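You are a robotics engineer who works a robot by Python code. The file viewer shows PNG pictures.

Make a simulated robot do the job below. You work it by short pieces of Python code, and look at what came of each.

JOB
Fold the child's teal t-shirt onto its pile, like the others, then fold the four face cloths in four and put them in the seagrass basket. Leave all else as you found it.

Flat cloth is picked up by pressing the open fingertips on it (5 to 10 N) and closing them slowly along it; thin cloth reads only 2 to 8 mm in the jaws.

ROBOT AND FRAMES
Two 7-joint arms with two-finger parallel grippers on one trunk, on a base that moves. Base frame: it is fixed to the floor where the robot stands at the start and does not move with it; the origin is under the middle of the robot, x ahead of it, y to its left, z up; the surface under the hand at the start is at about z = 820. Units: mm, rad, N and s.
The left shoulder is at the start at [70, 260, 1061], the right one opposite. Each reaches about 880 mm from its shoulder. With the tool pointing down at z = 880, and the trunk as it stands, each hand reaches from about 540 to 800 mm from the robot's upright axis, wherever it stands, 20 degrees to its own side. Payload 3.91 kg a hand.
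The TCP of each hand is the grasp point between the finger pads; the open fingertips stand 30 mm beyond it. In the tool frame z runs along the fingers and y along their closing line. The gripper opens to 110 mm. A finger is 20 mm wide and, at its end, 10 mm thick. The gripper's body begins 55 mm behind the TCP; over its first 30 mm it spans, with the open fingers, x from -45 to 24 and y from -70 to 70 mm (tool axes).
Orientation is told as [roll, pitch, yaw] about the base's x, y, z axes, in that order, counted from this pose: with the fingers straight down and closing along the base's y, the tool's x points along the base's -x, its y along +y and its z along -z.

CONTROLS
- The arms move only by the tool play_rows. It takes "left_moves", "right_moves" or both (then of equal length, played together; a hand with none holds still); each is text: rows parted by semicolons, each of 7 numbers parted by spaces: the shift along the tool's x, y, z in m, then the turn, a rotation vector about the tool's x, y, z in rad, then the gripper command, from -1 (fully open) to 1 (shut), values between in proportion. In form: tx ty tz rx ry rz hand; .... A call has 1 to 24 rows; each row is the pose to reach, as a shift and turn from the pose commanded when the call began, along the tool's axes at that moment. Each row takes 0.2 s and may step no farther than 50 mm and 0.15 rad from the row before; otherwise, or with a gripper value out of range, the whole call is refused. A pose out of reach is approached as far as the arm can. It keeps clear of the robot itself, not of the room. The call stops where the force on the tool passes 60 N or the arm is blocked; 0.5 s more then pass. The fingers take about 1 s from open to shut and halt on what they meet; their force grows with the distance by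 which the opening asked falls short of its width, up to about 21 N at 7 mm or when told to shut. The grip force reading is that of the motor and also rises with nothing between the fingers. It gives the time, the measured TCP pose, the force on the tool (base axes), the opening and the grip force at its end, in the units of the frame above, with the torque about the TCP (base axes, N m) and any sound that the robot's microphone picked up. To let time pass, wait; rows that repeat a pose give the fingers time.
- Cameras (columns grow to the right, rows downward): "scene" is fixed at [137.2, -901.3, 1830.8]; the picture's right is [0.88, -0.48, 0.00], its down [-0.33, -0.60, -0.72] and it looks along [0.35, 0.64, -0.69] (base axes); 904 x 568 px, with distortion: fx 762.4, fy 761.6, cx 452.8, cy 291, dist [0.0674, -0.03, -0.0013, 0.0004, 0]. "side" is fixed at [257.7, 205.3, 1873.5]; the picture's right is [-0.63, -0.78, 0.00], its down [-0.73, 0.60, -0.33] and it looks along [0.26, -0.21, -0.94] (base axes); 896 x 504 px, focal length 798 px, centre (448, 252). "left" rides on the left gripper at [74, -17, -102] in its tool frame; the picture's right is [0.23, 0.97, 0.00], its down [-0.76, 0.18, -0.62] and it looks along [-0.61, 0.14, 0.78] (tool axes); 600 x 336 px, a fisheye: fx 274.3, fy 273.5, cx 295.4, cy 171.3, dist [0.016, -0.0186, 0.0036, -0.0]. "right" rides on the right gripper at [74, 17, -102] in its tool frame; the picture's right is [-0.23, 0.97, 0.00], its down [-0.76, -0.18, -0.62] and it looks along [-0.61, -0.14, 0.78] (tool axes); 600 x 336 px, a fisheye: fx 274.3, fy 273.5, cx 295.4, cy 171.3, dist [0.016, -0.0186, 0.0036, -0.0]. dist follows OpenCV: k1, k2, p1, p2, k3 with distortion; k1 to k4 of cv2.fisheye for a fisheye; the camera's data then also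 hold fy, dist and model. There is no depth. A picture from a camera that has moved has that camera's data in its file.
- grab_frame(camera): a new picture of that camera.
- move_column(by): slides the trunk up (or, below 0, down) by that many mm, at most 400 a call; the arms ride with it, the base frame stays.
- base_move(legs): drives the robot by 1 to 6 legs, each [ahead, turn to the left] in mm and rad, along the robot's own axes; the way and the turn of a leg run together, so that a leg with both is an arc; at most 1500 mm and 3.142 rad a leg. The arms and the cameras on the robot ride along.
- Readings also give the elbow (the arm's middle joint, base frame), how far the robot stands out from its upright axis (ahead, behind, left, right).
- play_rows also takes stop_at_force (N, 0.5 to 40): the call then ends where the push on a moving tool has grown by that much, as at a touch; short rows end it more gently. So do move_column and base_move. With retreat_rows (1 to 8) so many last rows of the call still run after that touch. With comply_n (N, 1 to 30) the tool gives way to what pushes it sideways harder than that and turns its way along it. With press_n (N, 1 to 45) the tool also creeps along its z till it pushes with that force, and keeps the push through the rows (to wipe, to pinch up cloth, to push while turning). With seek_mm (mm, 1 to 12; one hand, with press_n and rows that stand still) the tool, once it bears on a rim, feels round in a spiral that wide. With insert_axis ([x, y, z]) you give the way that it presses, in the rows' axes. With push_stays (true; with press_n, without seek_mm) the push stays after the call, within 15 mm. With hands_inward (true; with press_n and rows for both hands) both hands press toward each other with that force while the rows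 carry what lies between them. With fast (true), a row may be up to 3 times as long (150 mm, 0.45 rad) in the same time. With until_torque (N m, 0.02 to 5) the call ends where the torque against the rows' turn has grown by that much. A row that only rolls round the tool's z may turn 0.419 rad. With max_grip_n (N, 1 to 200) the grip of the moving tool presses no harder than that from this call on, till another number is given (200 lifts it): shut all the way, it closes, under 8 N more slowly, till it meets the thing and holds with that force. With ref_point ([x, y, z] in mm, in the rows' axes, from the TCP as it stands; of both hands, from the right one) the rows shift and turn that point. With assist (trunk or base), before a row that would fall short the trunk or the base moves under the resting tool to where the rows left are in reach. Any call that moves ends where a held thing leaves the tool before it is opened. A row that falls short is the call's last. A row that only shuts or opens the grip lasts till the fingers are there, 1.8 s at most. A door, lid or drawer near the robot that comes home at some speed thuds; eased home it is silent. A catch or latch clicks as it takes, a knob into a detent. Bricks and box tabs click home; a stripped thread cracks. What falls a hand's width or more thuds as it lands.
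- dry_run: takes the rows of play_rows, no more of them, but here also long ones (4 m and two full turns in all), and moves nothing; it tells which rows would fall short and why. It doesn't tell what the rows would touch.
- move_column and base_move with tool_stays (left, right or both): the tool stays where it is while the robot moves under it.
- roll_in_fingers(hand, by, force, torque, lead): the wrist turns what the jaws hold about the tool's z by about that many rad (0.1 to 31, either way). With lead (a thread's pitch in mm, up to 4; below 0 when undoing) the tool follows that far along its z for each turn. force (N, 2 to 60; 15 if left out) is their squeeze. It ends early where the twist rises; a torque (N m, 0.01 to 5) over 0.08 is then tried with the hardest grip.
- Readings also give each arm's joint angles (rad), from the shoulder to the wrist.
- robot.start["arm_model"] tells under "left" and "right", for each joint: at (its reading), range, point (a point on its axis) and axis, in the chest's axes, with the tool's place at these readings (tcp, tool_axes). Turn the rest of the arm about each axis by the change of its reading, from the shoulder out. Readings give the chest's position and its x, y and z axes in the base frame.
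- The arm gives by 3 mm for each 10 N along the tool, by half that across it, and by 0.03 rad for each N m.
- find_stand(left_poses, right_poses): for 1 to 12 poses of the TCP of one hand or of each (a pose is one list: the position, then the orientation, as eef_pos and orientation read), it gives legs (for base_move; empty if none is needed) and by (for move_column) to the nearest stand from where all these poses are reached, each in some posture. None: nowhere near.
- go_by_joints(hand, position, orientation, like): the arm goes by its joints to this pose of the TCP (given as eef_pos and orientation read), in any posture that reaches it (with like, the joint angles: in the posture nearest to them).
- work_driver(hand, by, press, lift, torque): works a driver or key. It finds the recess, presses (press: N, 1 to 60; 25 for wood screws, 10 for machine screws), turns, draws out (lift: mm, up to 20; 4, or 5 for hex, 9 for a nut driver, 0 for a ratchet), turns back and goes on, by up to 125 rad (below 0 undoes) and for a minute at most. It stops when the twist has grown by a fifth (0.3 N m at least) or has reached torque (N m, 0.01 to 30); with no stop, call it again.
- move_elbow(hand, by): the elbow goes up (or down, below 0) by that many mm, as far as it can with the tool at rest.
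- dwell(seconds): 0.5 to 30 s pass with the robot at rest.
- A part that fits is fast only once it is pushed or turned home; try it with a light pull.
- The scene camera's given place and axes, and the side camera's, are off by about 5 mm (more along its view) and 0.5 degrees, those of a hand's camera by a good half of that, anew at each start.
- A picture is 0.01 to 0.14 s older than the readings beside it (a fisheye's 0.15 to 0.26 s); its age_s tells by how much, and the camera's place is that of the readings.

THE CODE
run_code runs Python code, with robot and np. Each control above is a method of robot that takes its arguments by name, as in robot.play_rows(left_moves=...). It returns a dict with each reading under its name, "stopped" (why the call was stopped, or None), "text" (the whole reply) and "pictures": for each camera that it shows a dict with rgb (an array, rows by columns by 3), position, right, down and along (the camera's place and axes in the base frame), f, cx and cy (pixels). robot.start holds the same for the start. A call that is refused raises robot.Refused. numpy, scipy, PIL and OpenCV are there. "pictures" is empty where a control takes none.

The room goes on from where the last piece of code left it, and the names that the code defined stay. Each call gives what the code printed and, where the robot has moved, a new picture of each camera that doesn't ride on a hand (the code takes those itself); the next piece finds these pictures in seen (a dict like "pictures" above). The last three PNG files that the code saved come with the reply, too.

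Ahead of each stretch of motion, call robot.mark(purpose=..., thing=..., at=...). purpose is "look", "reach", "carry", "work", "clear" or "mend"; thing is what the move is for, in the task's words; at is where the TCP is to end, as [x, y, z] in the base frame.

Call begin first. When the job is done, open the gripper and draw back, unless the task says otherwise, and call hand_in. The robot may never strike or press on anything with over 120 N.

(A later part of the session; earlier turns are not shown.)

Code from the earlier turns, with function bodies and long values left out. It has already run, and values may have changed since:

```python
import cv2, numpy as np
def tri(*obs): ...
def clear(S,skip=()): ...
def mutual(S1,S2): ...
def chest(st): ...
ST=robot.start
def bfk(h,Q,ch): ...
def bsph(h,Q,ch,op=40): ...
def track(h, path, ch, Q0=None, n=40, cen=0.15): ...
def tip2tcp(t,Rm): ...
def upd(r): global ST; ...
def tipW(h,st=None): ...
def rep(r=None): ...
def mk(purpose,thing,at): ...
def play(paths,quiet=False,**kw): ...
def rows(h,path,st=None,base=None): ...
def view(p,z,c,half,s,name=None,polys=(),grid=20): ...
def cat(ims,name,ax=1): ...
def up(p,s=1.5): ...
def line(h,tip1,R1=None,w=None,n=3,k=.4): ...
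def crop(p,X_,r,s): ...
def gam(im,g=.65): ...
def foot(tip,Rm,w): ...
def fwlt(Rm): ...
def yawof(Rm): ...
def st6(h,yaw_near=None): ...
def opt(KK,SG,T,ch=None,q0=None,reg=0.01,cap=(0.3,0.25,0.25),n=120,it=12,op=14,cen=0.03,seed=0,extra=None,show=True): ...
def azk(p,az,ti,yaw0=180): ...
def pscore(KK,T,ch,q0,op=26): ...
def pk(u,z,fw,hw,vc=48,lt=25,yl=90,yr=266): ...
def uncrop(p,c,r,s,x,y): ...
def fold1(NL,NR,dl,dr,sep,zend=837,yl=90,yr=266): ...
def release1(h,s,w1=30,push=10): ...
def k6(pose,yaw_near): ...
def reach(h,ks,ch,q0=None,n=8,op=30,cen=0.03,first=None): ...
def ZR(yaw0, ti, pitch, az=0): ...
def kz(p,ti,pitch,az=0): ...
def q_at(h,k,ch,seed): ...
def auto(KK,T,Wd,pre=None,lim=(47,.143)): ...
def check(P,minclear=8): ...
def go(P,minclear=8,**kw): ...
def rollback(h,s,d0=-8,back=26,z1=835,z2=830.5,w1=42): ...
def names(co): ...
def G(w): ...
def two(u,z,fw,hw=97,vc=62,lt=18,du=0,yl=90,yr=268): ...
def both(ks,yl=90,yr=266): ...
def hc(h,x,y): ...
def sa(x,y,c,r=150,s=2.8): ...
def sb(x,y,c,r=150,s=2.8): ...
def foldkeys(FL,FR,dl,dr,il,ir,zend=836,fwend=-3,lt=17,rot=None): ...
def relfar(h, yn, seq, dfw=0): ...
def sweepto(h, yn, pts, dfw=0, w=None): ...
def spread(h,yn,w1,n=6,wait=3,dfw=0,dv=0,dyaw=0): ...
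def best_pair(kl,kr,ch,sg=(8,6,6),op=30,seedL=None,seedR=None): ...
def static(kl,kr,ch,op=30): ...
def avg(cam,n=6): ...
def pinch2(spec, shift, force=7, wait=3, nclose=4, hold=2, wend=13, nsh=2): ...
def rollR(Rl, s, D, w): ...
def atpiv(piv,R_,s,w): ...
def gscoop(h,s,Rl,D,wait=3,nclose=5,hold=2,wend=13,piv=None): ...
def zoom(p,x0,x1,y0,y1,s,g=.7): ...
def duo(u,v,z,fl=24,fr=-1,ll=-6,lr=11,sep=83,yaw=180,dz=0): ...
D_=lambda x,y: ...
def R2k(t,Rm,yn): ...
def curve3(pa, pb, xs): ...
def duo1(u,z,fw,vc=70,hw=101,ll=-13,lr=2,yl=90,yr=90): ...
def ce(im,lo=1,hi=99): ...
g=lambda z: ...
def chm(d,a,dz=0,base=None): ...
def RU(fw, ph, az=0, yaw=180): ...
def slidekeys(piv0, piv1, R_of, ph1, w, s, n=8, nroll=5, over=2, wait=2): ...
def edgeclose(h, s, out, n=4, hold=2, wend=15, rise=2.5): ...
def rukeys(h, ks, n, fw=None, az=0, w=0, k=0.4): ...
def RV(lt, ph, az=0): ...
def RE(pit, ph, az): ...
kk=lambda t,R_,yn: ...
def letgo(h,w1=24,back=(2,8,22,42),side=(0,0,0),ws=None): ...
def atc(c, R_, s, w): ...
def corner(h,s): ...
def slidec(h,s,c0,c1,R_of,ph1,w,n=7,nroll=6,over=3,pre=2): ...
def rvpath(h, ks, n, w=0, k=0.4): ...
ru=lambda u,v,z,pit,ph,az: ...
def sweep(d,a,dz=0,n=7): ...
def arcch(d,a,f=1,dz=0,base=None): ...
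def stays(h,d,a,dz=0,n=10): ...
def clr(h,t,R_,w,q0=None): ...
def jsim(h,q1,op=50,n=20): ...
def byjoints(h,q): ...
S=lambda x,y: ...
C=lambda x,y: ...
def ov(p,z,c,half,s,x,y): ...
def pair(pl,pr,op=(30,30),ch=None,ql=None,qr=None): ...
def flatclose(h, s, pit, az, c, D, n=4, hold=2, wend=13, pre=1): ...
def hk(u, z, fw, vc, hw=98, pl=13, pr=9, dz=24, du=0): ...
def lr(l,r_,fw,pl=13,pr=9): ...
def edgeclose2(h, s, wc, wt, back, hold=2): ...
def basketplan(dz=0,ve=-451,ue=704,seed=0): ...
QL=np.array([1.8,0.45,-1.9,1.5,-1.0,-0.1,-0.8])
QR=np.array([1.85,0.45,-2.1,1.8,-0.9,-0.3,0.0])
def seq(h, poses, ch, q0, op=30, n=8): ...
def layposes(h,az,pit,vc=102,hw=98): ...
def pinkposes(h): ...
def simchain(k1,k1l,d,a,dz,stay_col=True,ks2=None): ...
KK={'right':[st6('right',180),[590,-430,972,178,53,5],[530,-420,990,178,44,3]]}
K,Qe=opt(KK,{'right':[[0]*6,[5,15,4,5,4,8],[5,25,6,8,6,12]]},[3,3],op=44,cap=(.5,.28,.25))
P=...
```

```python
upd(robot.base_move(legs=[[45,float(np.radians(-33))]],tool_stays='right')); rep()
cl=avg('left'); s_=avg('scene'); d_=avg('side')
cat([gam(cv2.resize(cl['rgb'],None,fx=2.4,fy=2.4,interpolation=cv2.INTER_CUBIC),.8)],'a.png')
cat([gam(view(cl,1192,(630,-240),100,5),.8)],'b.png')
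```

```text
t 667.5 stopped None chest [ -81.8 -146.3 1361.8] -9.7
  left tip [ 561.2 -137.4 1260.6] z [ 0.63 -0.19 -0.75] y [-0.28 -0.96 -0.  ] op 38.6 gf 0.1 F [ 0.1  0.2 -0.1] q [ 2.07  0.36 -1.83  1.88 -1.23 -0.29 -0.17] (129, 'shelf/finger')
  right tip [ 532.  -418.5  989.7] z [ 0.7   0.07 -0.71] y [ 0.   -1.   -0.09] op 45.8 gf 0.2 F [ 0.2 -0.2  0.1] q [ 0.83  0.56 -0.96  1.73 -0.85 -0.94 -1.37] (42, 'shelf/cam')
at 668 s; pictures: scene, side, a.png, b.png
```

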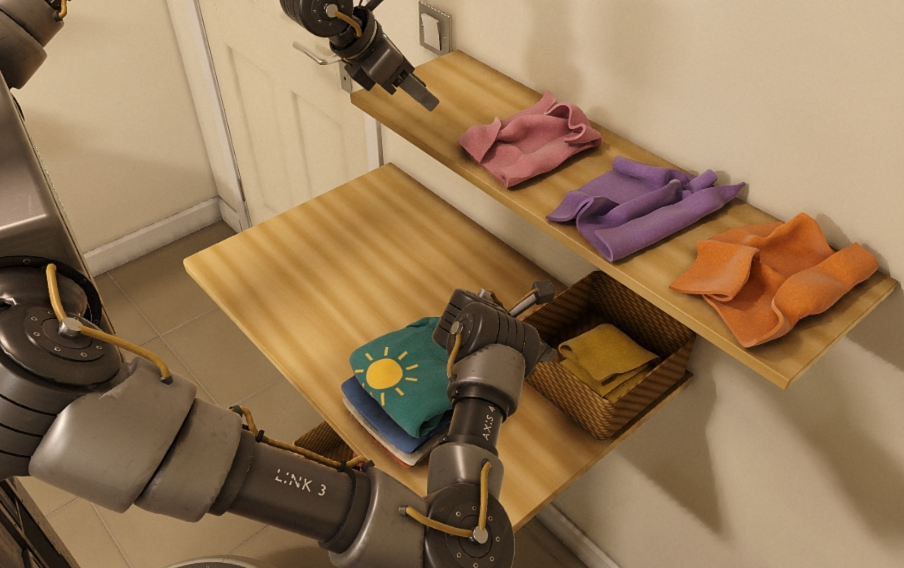

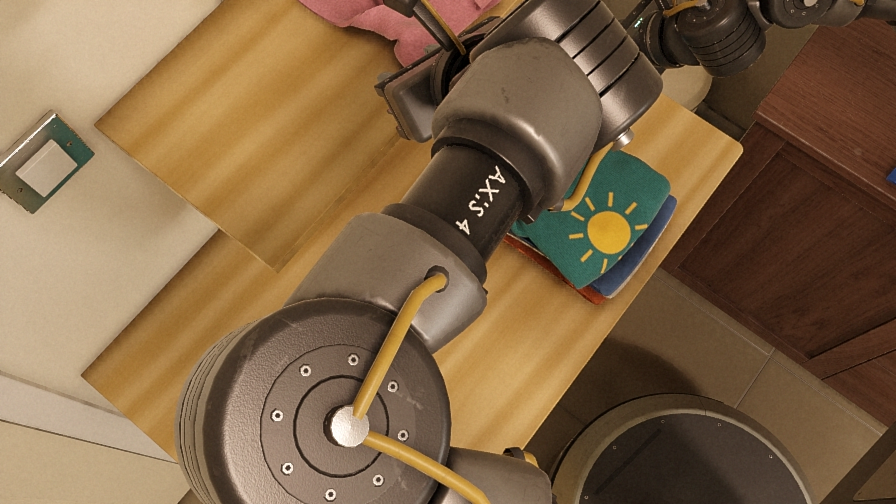

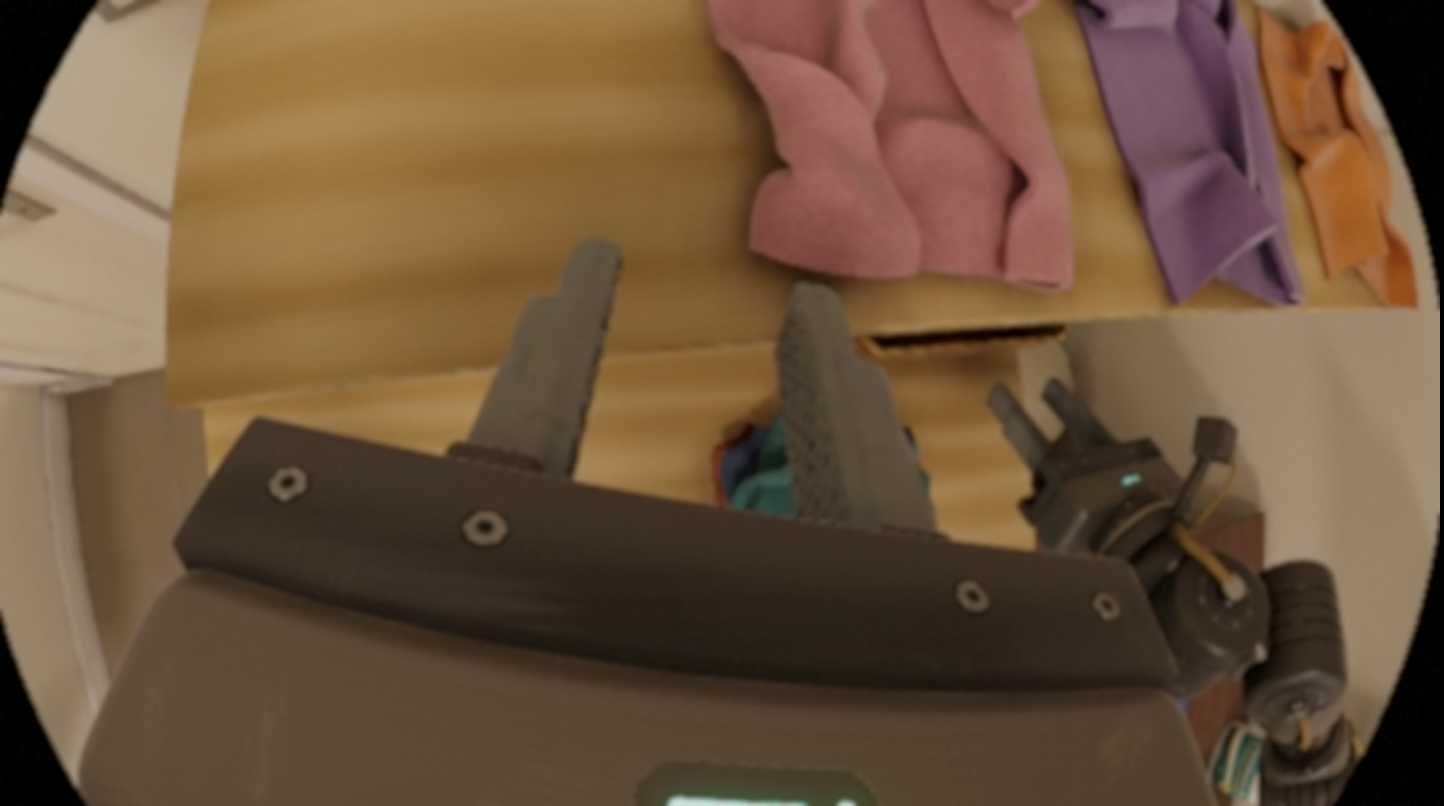

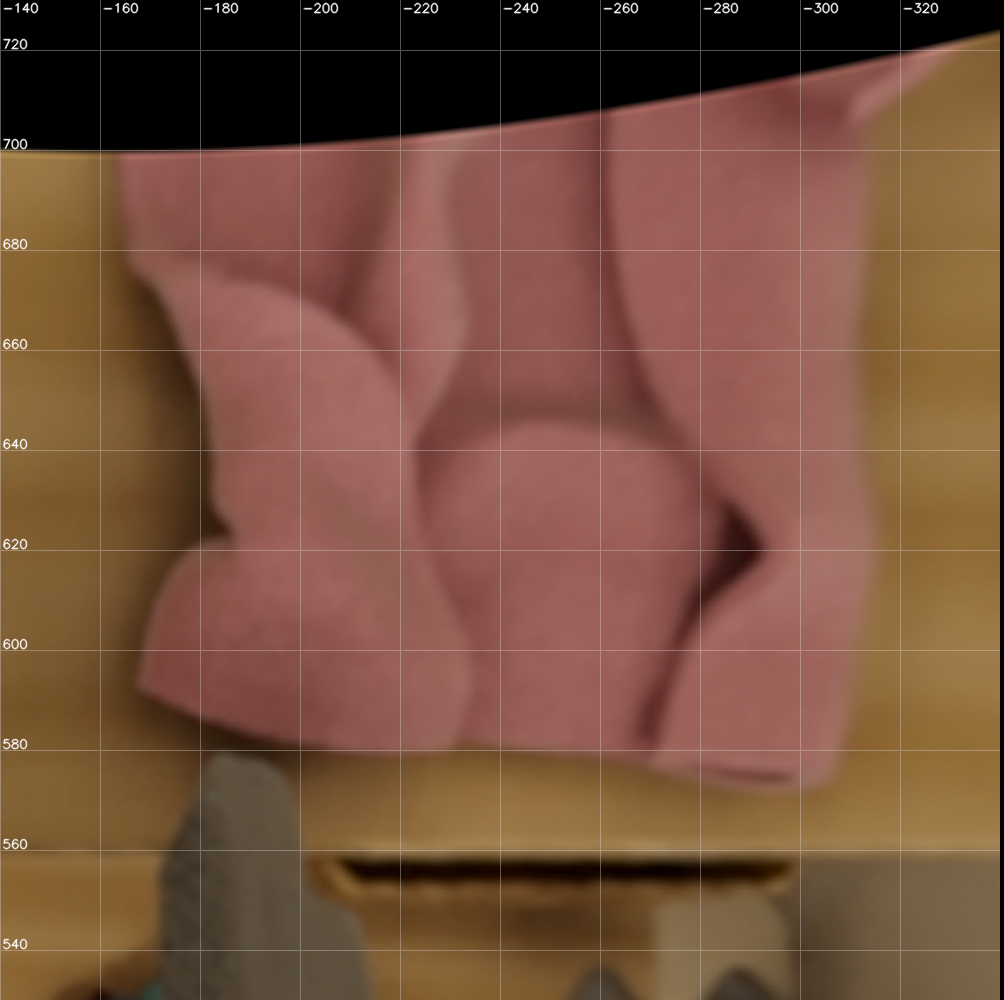

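```python
def sz(x,y,x0=440,y0=75,s=7): return (s_,x0+(x+.5)/s-.5,y0+(y+.5)/s-.5)
lv=lambda x,y:ov(cl,1192,(630,-240),100,5,x,y)
print('FL',tri(sz(284,612),lv(458,750)))
print('FR',tri(sz(378,655),lv(655,765)))
print('foldL',tri(sz(118,452),lv(137,685)))
print('foldR',tri(sz(472,793),lv(830,785)))
def match(obs,curve):
    # obs: (cam,u,v); curve: list of (cam,u,v) in another camera; best point along the polyline
    best=None
    for a,b in zip(curve[:-1],curve[1:]):
        for t in np.linspace(0,1,21):
            X,e=tri(obs,(a[0],a[1]+(b[1]-a[1])*t,a[2]+(b[2]-a[2])*t))
            if best is None or sum(e)<sum(best[1]): best=(X,e)
    return best
cvL=[lv(*p) for p in [(458,750),(470,705),(471,665),(455,615),(432,555),(417,480),(412,420),(385,360),(340,315),(280,285)]]
for p in [(300,580),(325,545),(355,500),(390,450),(415,390),(428,350)]: print(p,match(sz(*p),cvL))
cvR=[lv(*p) for p in [(655,765),(668,700),(690,635),(715,595),(765,555),(735,510),(690,455),(645,385),(620,300),(610,200)]]
for p in [(420,652),(470,640),(520,615),(560,570),(585,548),(640,550),(700,510),(780,470)]: print(p,match(sz(*p),cvR))
cat([zoom(s_,450,560,105,195,12)],'a.png')
```

```text
FL (array([ 580. , -232.7, 1189.2]), [0.6, 0.6])
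FR (array([ 575.1, -266. , 1198.2]), [0.7, 0.7])
foldL (array([ 592.3, -167.1, 1191. ]), [1.0, 1.0])
foldR (array([ 569.4, -304.3, 1190.2]), [4.4, 4.4])
(300, 580) (array([ 584.4, -231.7, 1194.2]), [0.0, 0.0])
(325, 545) (array([ 592.4, -230.5, 1198.6]), [0.1, 0.1])
(355, 500) (array([ 605.7, -225.4, 1201.3]), [0.1, 0.1])
(390, 450) (array([ 621.6, -219. , 1203.5]), [0.1, 0.1])
(415, 390) (array([ 633.8, -213.5, 1210.4]), [0.1, 0.1])
(428, 350) (array([ 642.8, -207.9, 1213.8]), [0.0, 0.0])
(420, 652) (array([ 583. , -269.1, 1196.5]), [0.0, 0.0])
(470, 640) (array([ 594. , -272.4, 1196. ]), [0.0, 0.0])
(520, 615) (array([ 605. , -275.5, 1198.8]), [0.0, 0.0])
(560, 570) (array([ 612.2, -279.1, 1208.3]), [0.0, 0.0])
(585, 548) (array([ 624.6, -274. , 1205.5]), [0.0, 0.0])
(640, 550) (array([ 644.5, -271.3, 1194.9]), [0.0, 0.0])
(700, 510) (array([ 669. , -265.3, 1190.9]), [0.0, 0.0])
(780, 470) (array([ 693.3, -264.6, 1189.1]), [1.0, 1.0])
at 668 s; pictures: a.png
```

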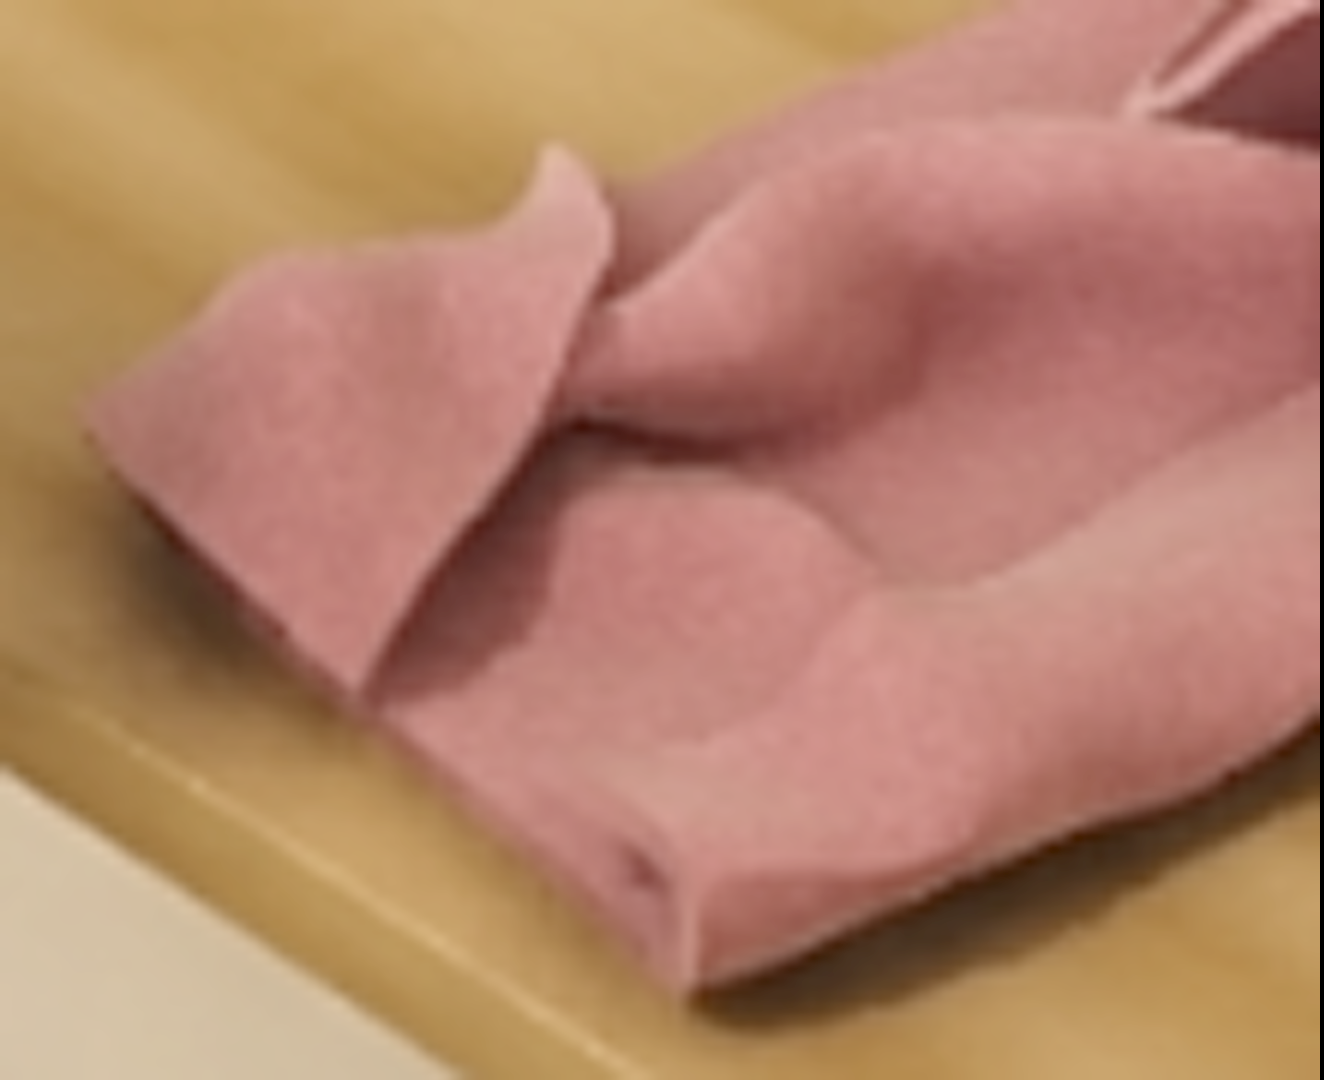

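```python
PG=36; WG=40
cFL=np.array([596,-207,1191.]); DL=-2
RL_=RU(PG,-1*np.degrees(np.arcsin(DL/WG)),0)
tL=atc(cFL,RL_,-1,WG); print(tL, RL_[:,1])
kL=R2k(tL,RL_,180); kpre=kL.copy(); kpre[:3]+=[-6,0,26]
KK={'left':[st6('left',180),[572,-165,1256,168,39,-10],[585,-205,1242,176,37,-2],list(kpre)],
    'right':[st6('right',180),[503,-420,1075,180,42,8],[497,-420,1175,180,38,8],[520,-405,1250,180,38,5]]}
SG={'left':[[0]*6]*4,'right':[[0]*6,[8,15,10,8,6,12],[8,15,10,8,6,12],[8,10,5,6,5,8]]}
K,Qe=opt(KK,SG,[3,4,4],op=40,cap=(.5,.45,.3))
P=auto({h:K[h] for h in K},[3,4,4],{'left':[39,40,40,40],'right':[46,44,40,38]}); check(P)
r=robot.dry_run(right_moves=rows('right',P['right'])); print(r['text'][:600])
```

```text
[ 604.09 -227.27 1195.87] [-0.   -1.   -0.05]
score -0.217 [[0.39 0.92 0.36 0.51 0.61]]
left [[561, -137, 1261, 164, 40, -14], [572, -165, 1256, 168, 39, -10], [585, -205, 1242, 176, 37, -2], [598, -227, 1222, 179, 36, 3]] endq [ 2.03 -0.09 -2.01  1.3  -1.26 -0.06 -0.04]
right [[532, -419, 990, 178, 44, 5], [502, -414, 1066, 180, 40, -16], [492, -414, 1175, 180, 28, 14], [534, -406, 1248, 187, 37, 10]] endq [ 1.98  0.55 -1.76  1.8  -1.09 -0.16 -0.59]
  left 14 rows (np.float64(9.0), np.float64(0.028)) margin 0.23 clear 13 (90, 'shelf/finger') err 0.0 jump 0.05 endq [ 2.04 -0.1  -2.04  1.31 -1.23 -0.04 -0.02]
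  right 14 rows (np.float64(22.5), np.float64(0.121)) margin 0.03 clear 0 (49, 'shelf/cam') err 0.0 jump 0.48 endq [ 1.91  0.56 -1.65  1.79 -1.17 -0.19 -0.62]
  mutual (61, 'w6/body')
every row is in reach
at 668 s; pictures: scene, side
```

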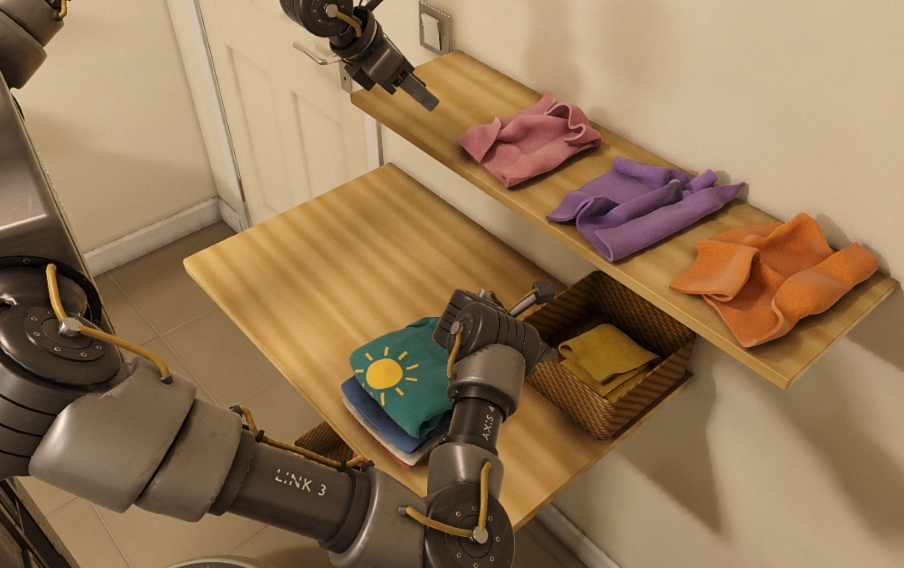

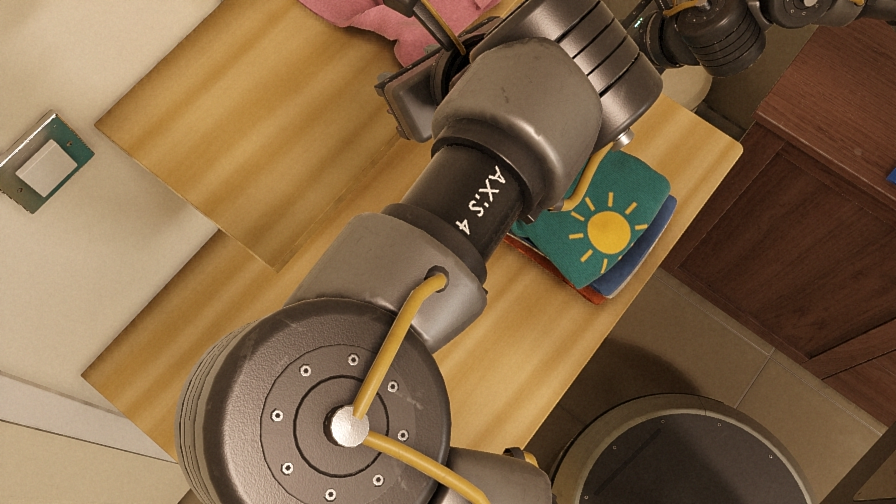

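```python
ch_=chest(ST)
def showq(h,path):
    Qs,M,Cl,E=track(h,[(tip2tcp(t,Rm),Rm) for t,Rm,w in path],chest(ST),Q0=ST[h+'_joint angles'],cen=.03)
    for i,(t,Rm,w) in enumerate(path): print(i,t.round(),Qs[0,i].round(2),M[0,i].round(2),Cl[0,i].round(),E[0,i].round(1))
KK['right']=[st6('right',180),[505,-418,1070,180,42,0],[497,-415,1170,182,38,0],[525,-405,1250,184,37,5]]
P=auto(KK,[4,5,4],{'left':[39,40,40,40],'right':[46,44,40,38]}); showq('right',P['right'])
q1=q_at('right',[510,-410,1240,184,37,5],ch_,QR); print(q1.round(2)); jsim('right',q1)
```

```text
0 [ 523. -418. 1010.] [ 0.86  0.55 -0.93  1.78 -1.03 -0.98 -1.23] 0.44 48.0 0.0
1 [ 515. -418. 1030.] [ 0.91  0.53 -0.91  1.82 -1.24 -1.01 -1.06] 0.23 55.0 0.0
2 [ 509. -418. 1050.] [ 0.98  0.51 -0.93  1.86 -1.42 -0.99 -0.87] 0.05 64.0 0.0
3 [ 505. -418. 1070.] [ 1.16  0.55 -1.13  1.9  -1.43 -0.9  -0.69] 0.03 74.0 0.0
4 [ 502. -418. 1090.] [ 1.29  0.56 -1.26  1.93 -1.43 -0.81 -0.58] 0.03 86.0 0.0
5 [ 500. -417. 1110.] [ 1.41  0.56 -1.35  1.95 -1.43 -0.73 -0.5 ] 0.03 98.0 0.0
6 [ 499. -417. 1130.] [ 1.51  0.56 -1.42  1.96 -1.43 -0.65 -0.45] 0.03 102.0 0.0
7 [ 497. -416. 1150.] [ 1.59  0.55 -1.46  1.97 -1.43 -0.57 -0.42] 0.03 109.0 0.0
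8 [ 497. -415. 1170.] [ 1.67  0.55 -1.5   1.97 -1.43 -0.51 -0.4 ] 0.04 118.0 0.0
9 [ 499. -414. 1190.] [ 1.73  0.54 -1.53  1.96 -1.41 -0.44 -0.4 ] 0.06 124.0 0.0
10 [ 506. -411. 1210.] [ 1.79  0.54 -1.54  1.92 -1.38 -0.38 -0.43] 0.08 129.0 0.0
11 [ 515. -408. 1230.] [ 1.83  0.53 -1.55  1.87 -1.35 -0.32 -0.48] 0.11 137.0 0.0
12 [ 525. -405. 1250.] [ 1.87  0.53 -1.55  1.81 -1.32 -0.26 -0.53] 0.14 147.0 0.0
[ 2.15  0.5  -2.04  1.93 -0.95 -0.17 -0.4 ]
0 [ 532. -418.  991.] [ 0.7   0.07 -0.71] (42, 'shelf/cam') (256, 'w6/body')
2 [ 546. -387. 1029.] [ 0.72  0.15 -0.68] (30, 'shelf/cam') (225, 'w6/body')
4 [ 553. -361. 1063.] [ 0.72  0.21 -0.66] (34, 'shelf/cam') (199, 'w6/body')
6 [ 555. -342. 1093.] [ 0.72  0.26 -0.65] (42, 'shelf/body') (177, 'body/finger')
8 [ 553. -329. 1119.] [ 0.7   0.29 -0.65] (40, 'shelf/body') (155, 'body/body')
10 [ 548. -325. 1141.] [ 0.68  0.3  -0.67] (44, 'shelf/finger') (139, 'body/body')
12 [ 543. -328. 1161.] [ 0.66  0.29 -0.69] (49, 'shelf/finger') (129, 'body/body')
14 [ 536. -339. 1179.] [ 0.64  0.26 -0.72] (63, 'shelf/finger') (127, 'body/body')
16 [ 529. -357. 1198.] [ 0.63  0.21 -0.75] (82, 'shelf/finger') (133, 'body/body')
18 [ 520. -381. 1218.] [ 0.61  0.15 -0.78] (105, 'shelf/finger') (145, 'body/body')
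20 [ 510. -410. 1240.] [ 0.6   0.07 -0.8 ] (131, 'shelf/finger') (164, 'body/body')
at 668 s; pictures: none, as the robot has not moved
```

```python
mk('reach','pink face cloth, front left corner',tip2tcp(tL,RL_))
go(P)
cl=avg('left'); cr=avg('right'); s_=avg('scene')
pol=foot(tL,RL_,WG)
cat([gam(view(cl,1196,(610,-235),70,5,polys=pol),.8),gam(view(cr,1196,(610,-270),70,5),.8)],'a.png')
cat([up(cl),up(cr)],'b.png')
```

```text
left 13 rows (np.float64(10.0), np.float64(0.034)) margin 0.22 clear 12 (90, 'shelf/finger') err 0.0 jump 0.05 endq [ 2.04 -0.1  -2.04  1.31 -1.24 -0.05 -0.02]
  right 13 rows (np.float64(22.7), np.float64(0.032)) margin 0.03 clear 0 (48, 'shelf/cam') err 0.0 jump 0.21 endq [ 1.87  0.53 -1.55  1.81 -1.32 -0.26 -0.53]
  mutual (53, 'w6/body')
t 670.7 stopped None chest [ -81.7 -146.  1361.9] -9.7
  left tip [ 597.7 -227.3 1221.7] z [ 0.59  0.04 -0.81] y [-0.   -1.   -0.05] op 38.6 gf 0.0 F [-0.4  0.1 -0.3] q [ 2.02 -0.09 -2.    1.3  -1.27 -0.07 -0.04] (90, 'shelf/finger')
  right tip [ 524.9 -404.9 1250.7] z [ 0.6   0.07 -0.8 ] y [ 0.08 -1.   -0.03] op 38.7 gf 0.0 F [ 0.2 -0.3  0. ] q [ 1.95  0.53 -1.68  1.83 -1.23 -0.22 -0.51] (134, 'shelf/finger')
at 671 s; pictures: scene, side, a.png, b.png
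```

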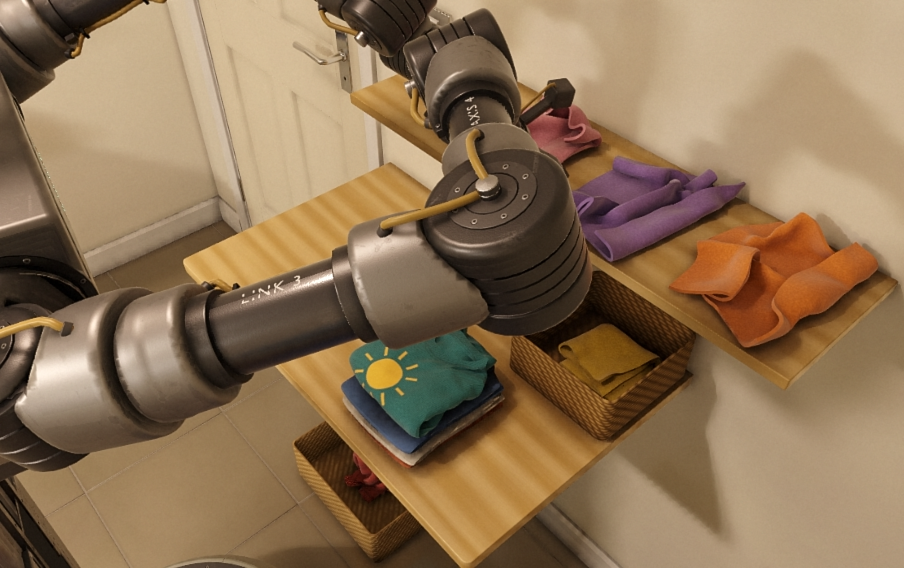

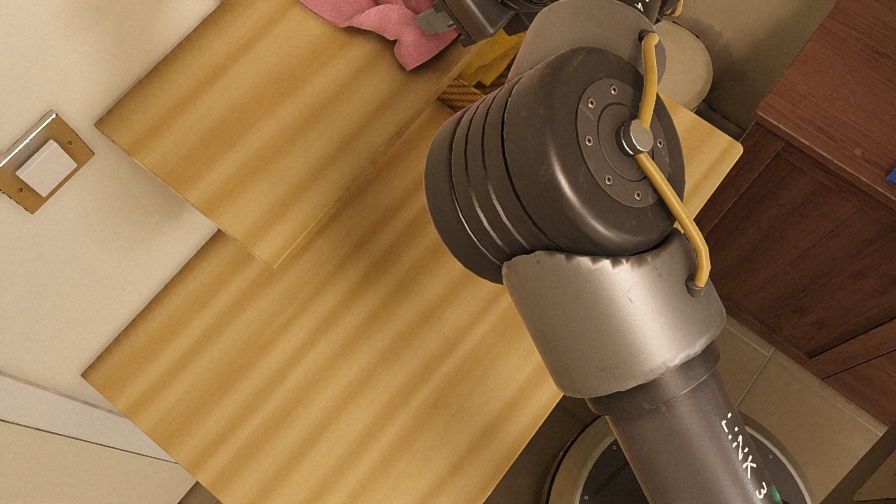

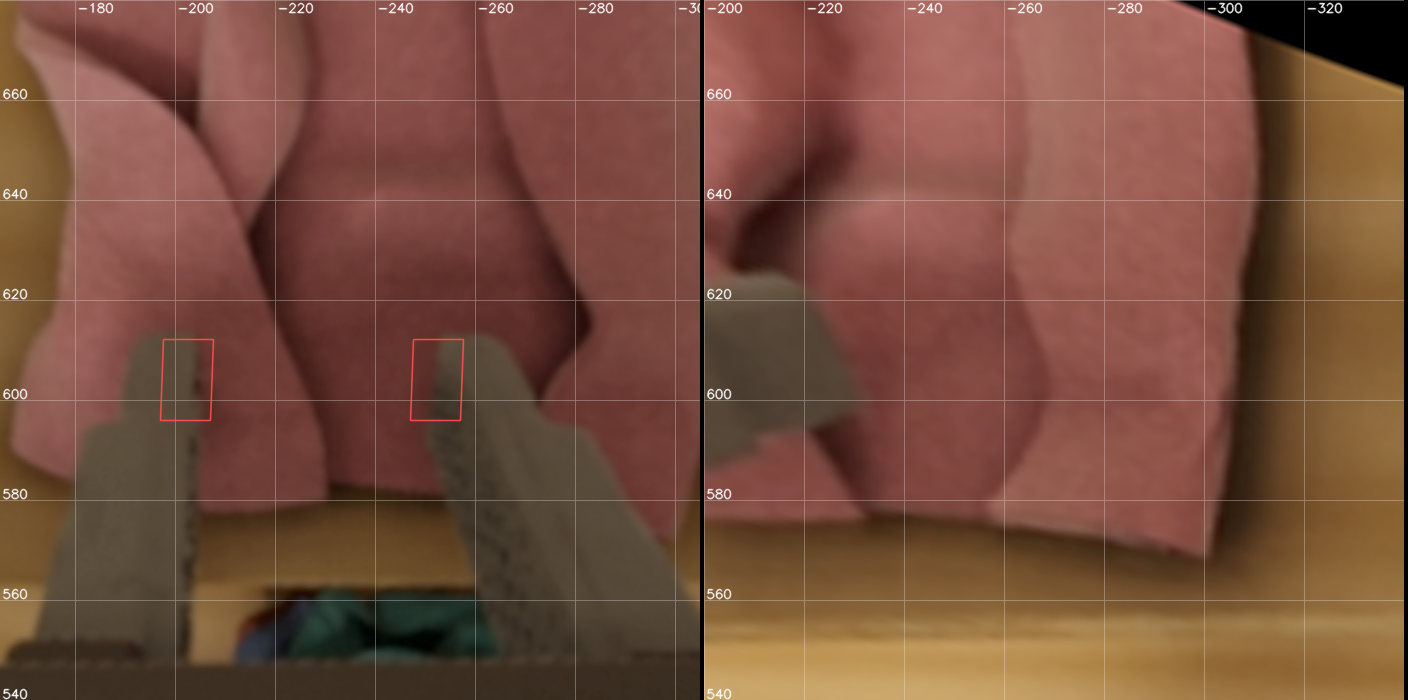

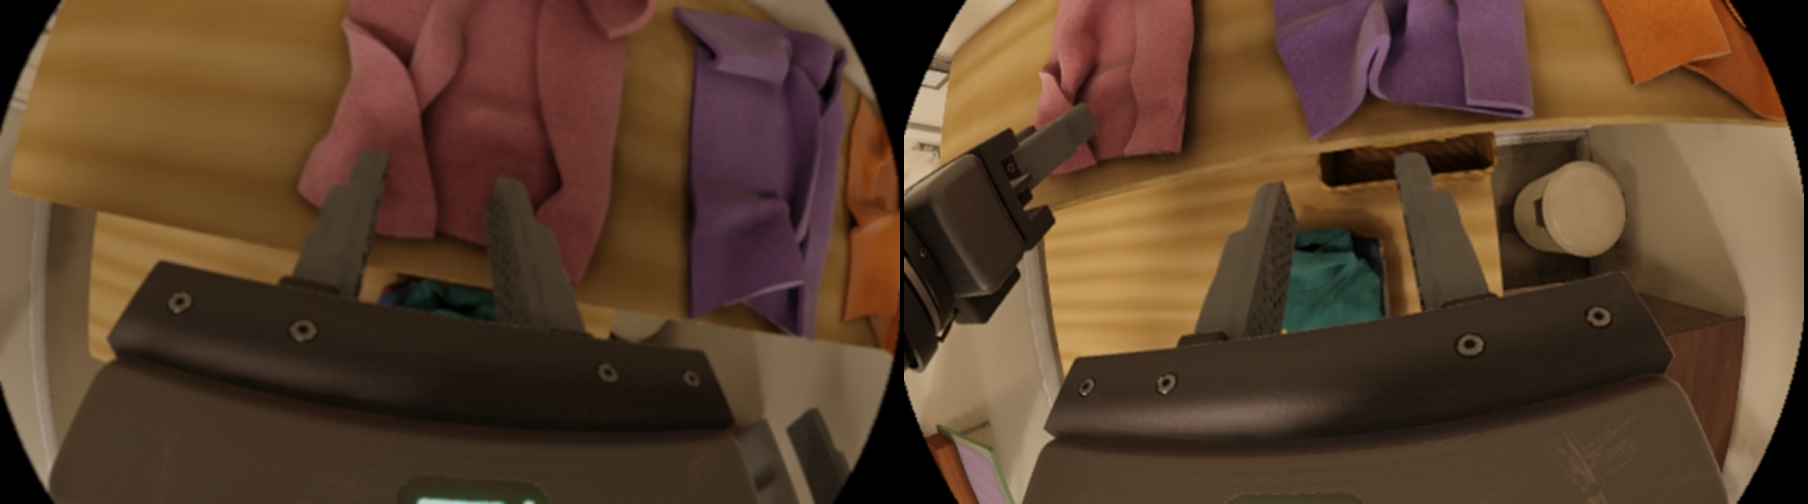

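```python
w=ST['left_opening']
cFL=np.array([592,-206,1190.3]); DL=-2.5
RL_=RU(PG,-1*np.degrees(np.arcsin(DL/w)),0); tL=atc(cFL,RL_,-1,w)
play({'left':line('left',tL,RL_,w,n=4)})
cl=avg('left'); cr=avg('right')
print(corner('left',-1),corner('left',1))
cat([gam(crop(cl,tL,70,5)),gam(crop(cr,tL,70,5))],'a.png')
```

```text
t 672.7 stopped None chest [ -81.7 -146.2 1361.8] -9.7
  left tip [ 600.8 -224.3 1195.2] z [ 0.59  0.05 -0.81] y [-0.   -1.   -0.07] op 38.6 gf 0.0 F [-0.5  0.1 -0.3] q [ 1.98 -0.1  -2.02  1.3  -1.25 -0.11 -0.04] (62, 'shelf/finger')
  right tip [ 525.  -404.7 1250.2] z [ 0.6   0.07 -0.8 ] y [ 0.08 -1.   -0.03] op 38.7 gf 0.0 F [ 0.1 -0.1 -0.2] q [ 1.95  0.52 -1.68  1.83 -1.23 -0.22 -0.51] (133, 'shelf/finger')
[ 592.77 -204.64 1190.66] [ 592.72 -243.15 1188.04]
at 673 s; pictures: scene, side, a.png
```

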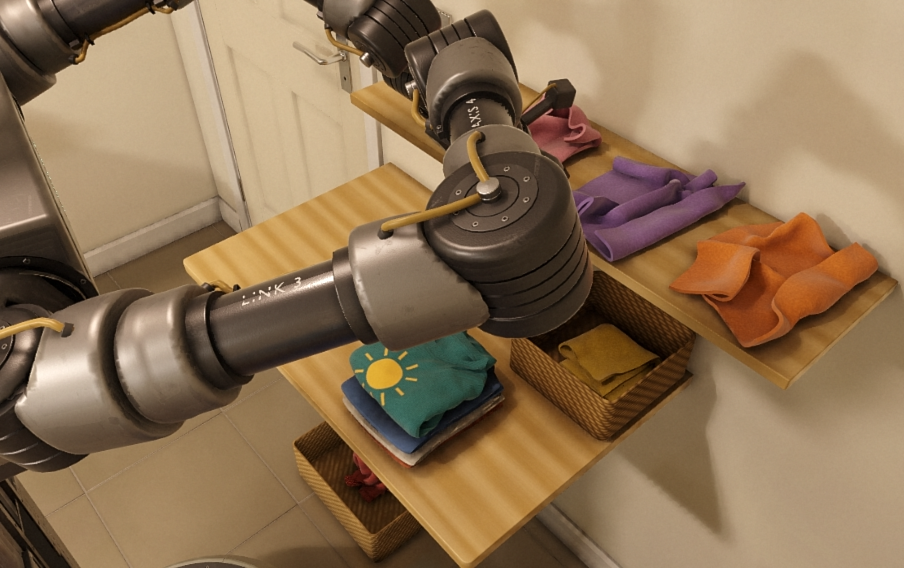

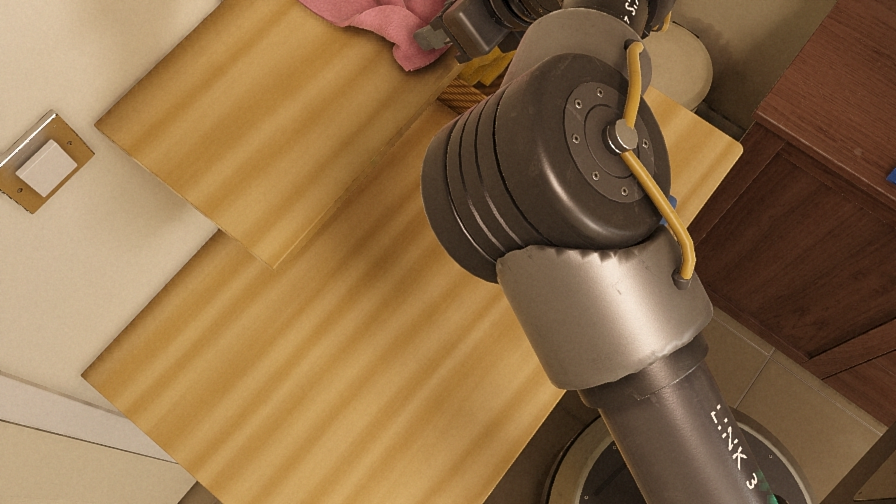

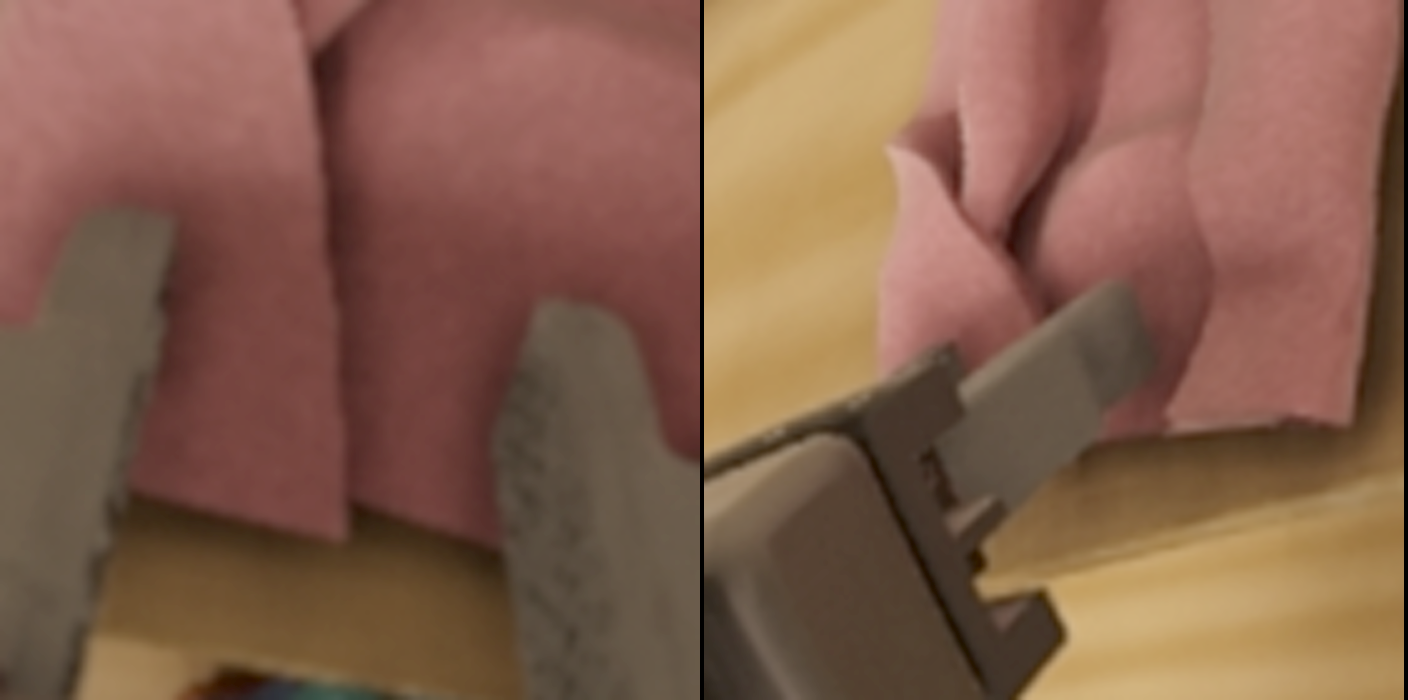

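```python
cFL=np.array([592.5,-206,1188]); DL=-1.5
RL_=RU(PG,-1*np.degrees(np.arcsin(DL/w)),0); tL=atc(cFL,RL_,-1,w)
play({'left':line('left',tL,RL_,w,n=1)})
cl=avg('left'); cr=avg('right')
print(corner('left',-1),corner('left',1),ST['left_ft_force'])
cat([gam(crop(cl,tL,70,5)),gam(crop(cr,tL,70,5))],'a.png')
```

```text
t 673.4 stopped None chest [ -81.7 -145.7 1362. ] -9.7
  left tip [ 600.7 -225.4 1193.4] z [ 0.59  0.03 -0.81] y [-0.   -1.   -0.04] op 38.6 gf 0.1 F [-0.3  0.1  0.4] q [ 1.97 -0.08 -2.01  1.32 -1.24 -0.12 -0.02] (62, 'shelf/finger')
  right tip [ 525.1 -404.3 1250.3] z [ 0.6   0.07 -0.8 ] y [ 0.08 -1.   -0.03] op 38.7 gf 0.0 F [ 0.2 -0.1  0. ] q [ 1.95  0.52 -1.68  1.83 -1.23 -0.22 -0.51] (133, 'shelf/finger')
[ 592.69 -205.89 1188.25] [ 592.61 -244.47 1186.88] [-0.3, 0.0, 0.4]
at 673 s; pictures: scene, side, a.png
```

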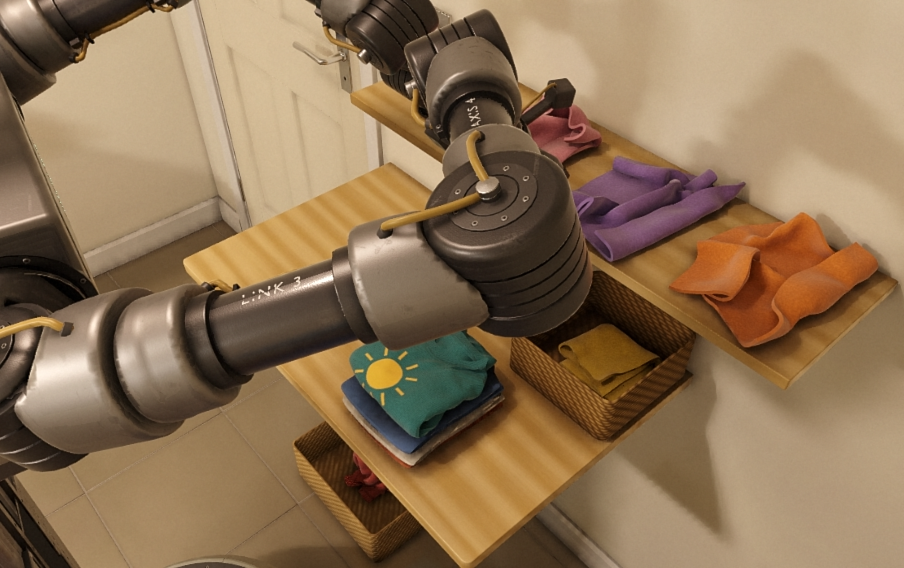

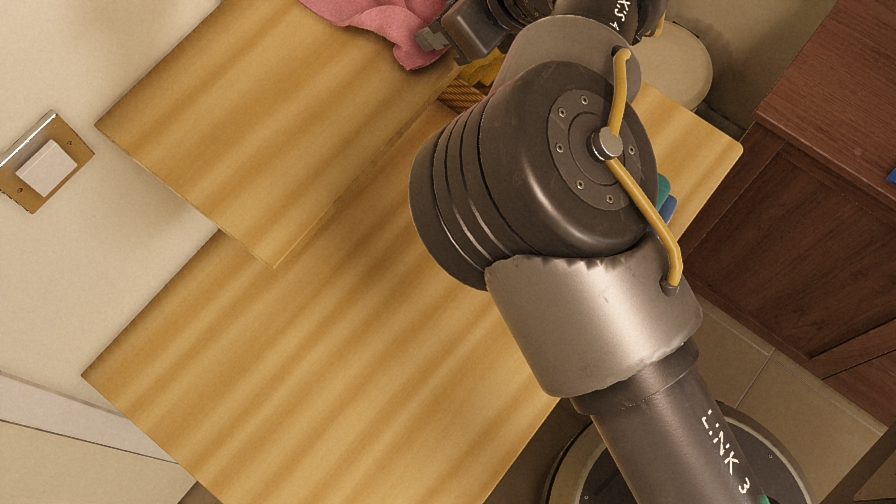

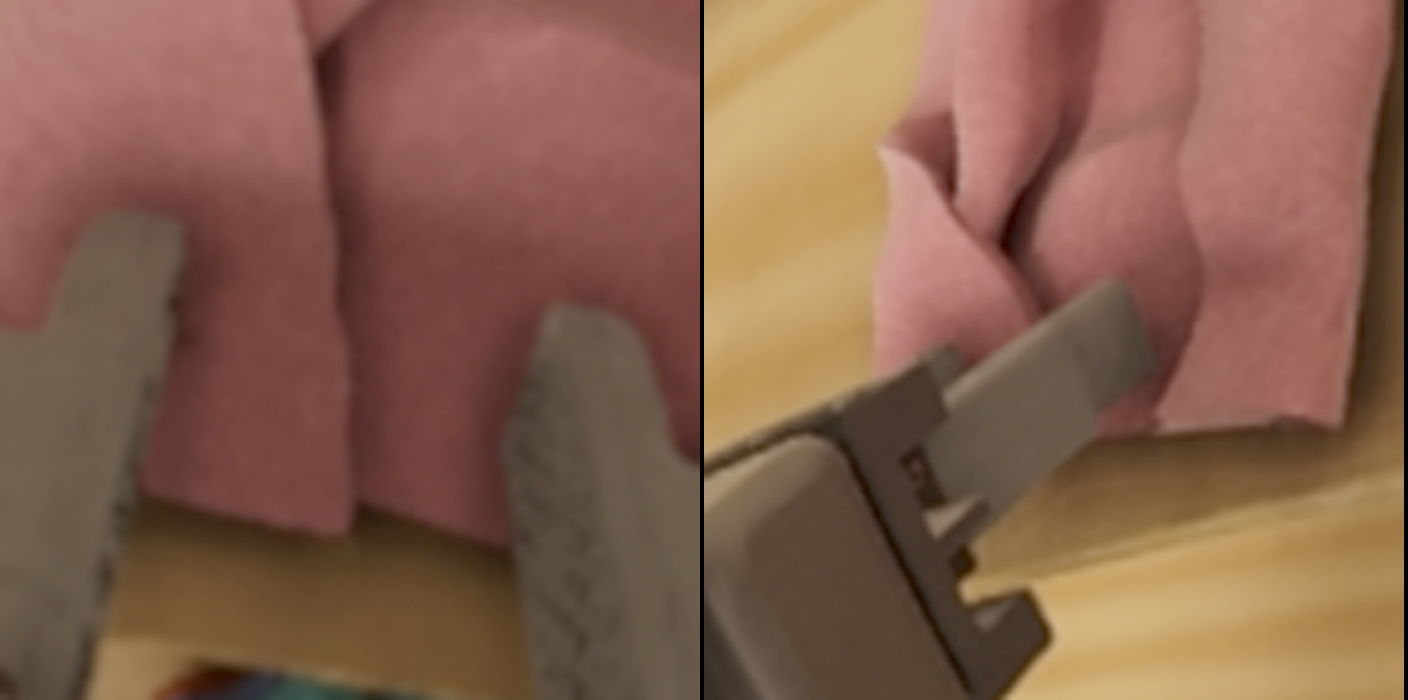

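```python
cFL=np.array([592.5,-206,1187.2])
play({'left':flatclose('left',-1,PG,0,cFL,-0.8)})
cl=avg('left'); cr=avg('right'); tt=tipW('left')
cat([gam(crop(cl,tt,70,5)),gam(crop(cr,tt,70,5))],'a.png')
```

```text
t 675.0 stopped None chest [ -81.9 -146.3 1361.8] -9.7
  left tip [ 600.5 -210.7 1193.2] z [ 0.59  0.05 -0.81] y [ 0.01 -1.   -0.05] op 6.5 gf 8.6 F [-0.7 -0.4  0.5] q [ 1.98 -0.05 -2.01  1.35 -1.25 -0.13 -0.01] (62, 'shelf/finger')
  right tip [ 524.9 -404.8 1250.3] z [ 0.6   0.07 -0.8 ] y [ 0.08 -1.   -0.03] op 38.7 gf 0.0 F [ 0.2 -0.  -0.1] q [ 1.95  0.52 -1.68  1.83 -1.23 -0.22 -0.51] (133, 'shelf/finger')
at 675 s; pictures: scene, side, a.png
```

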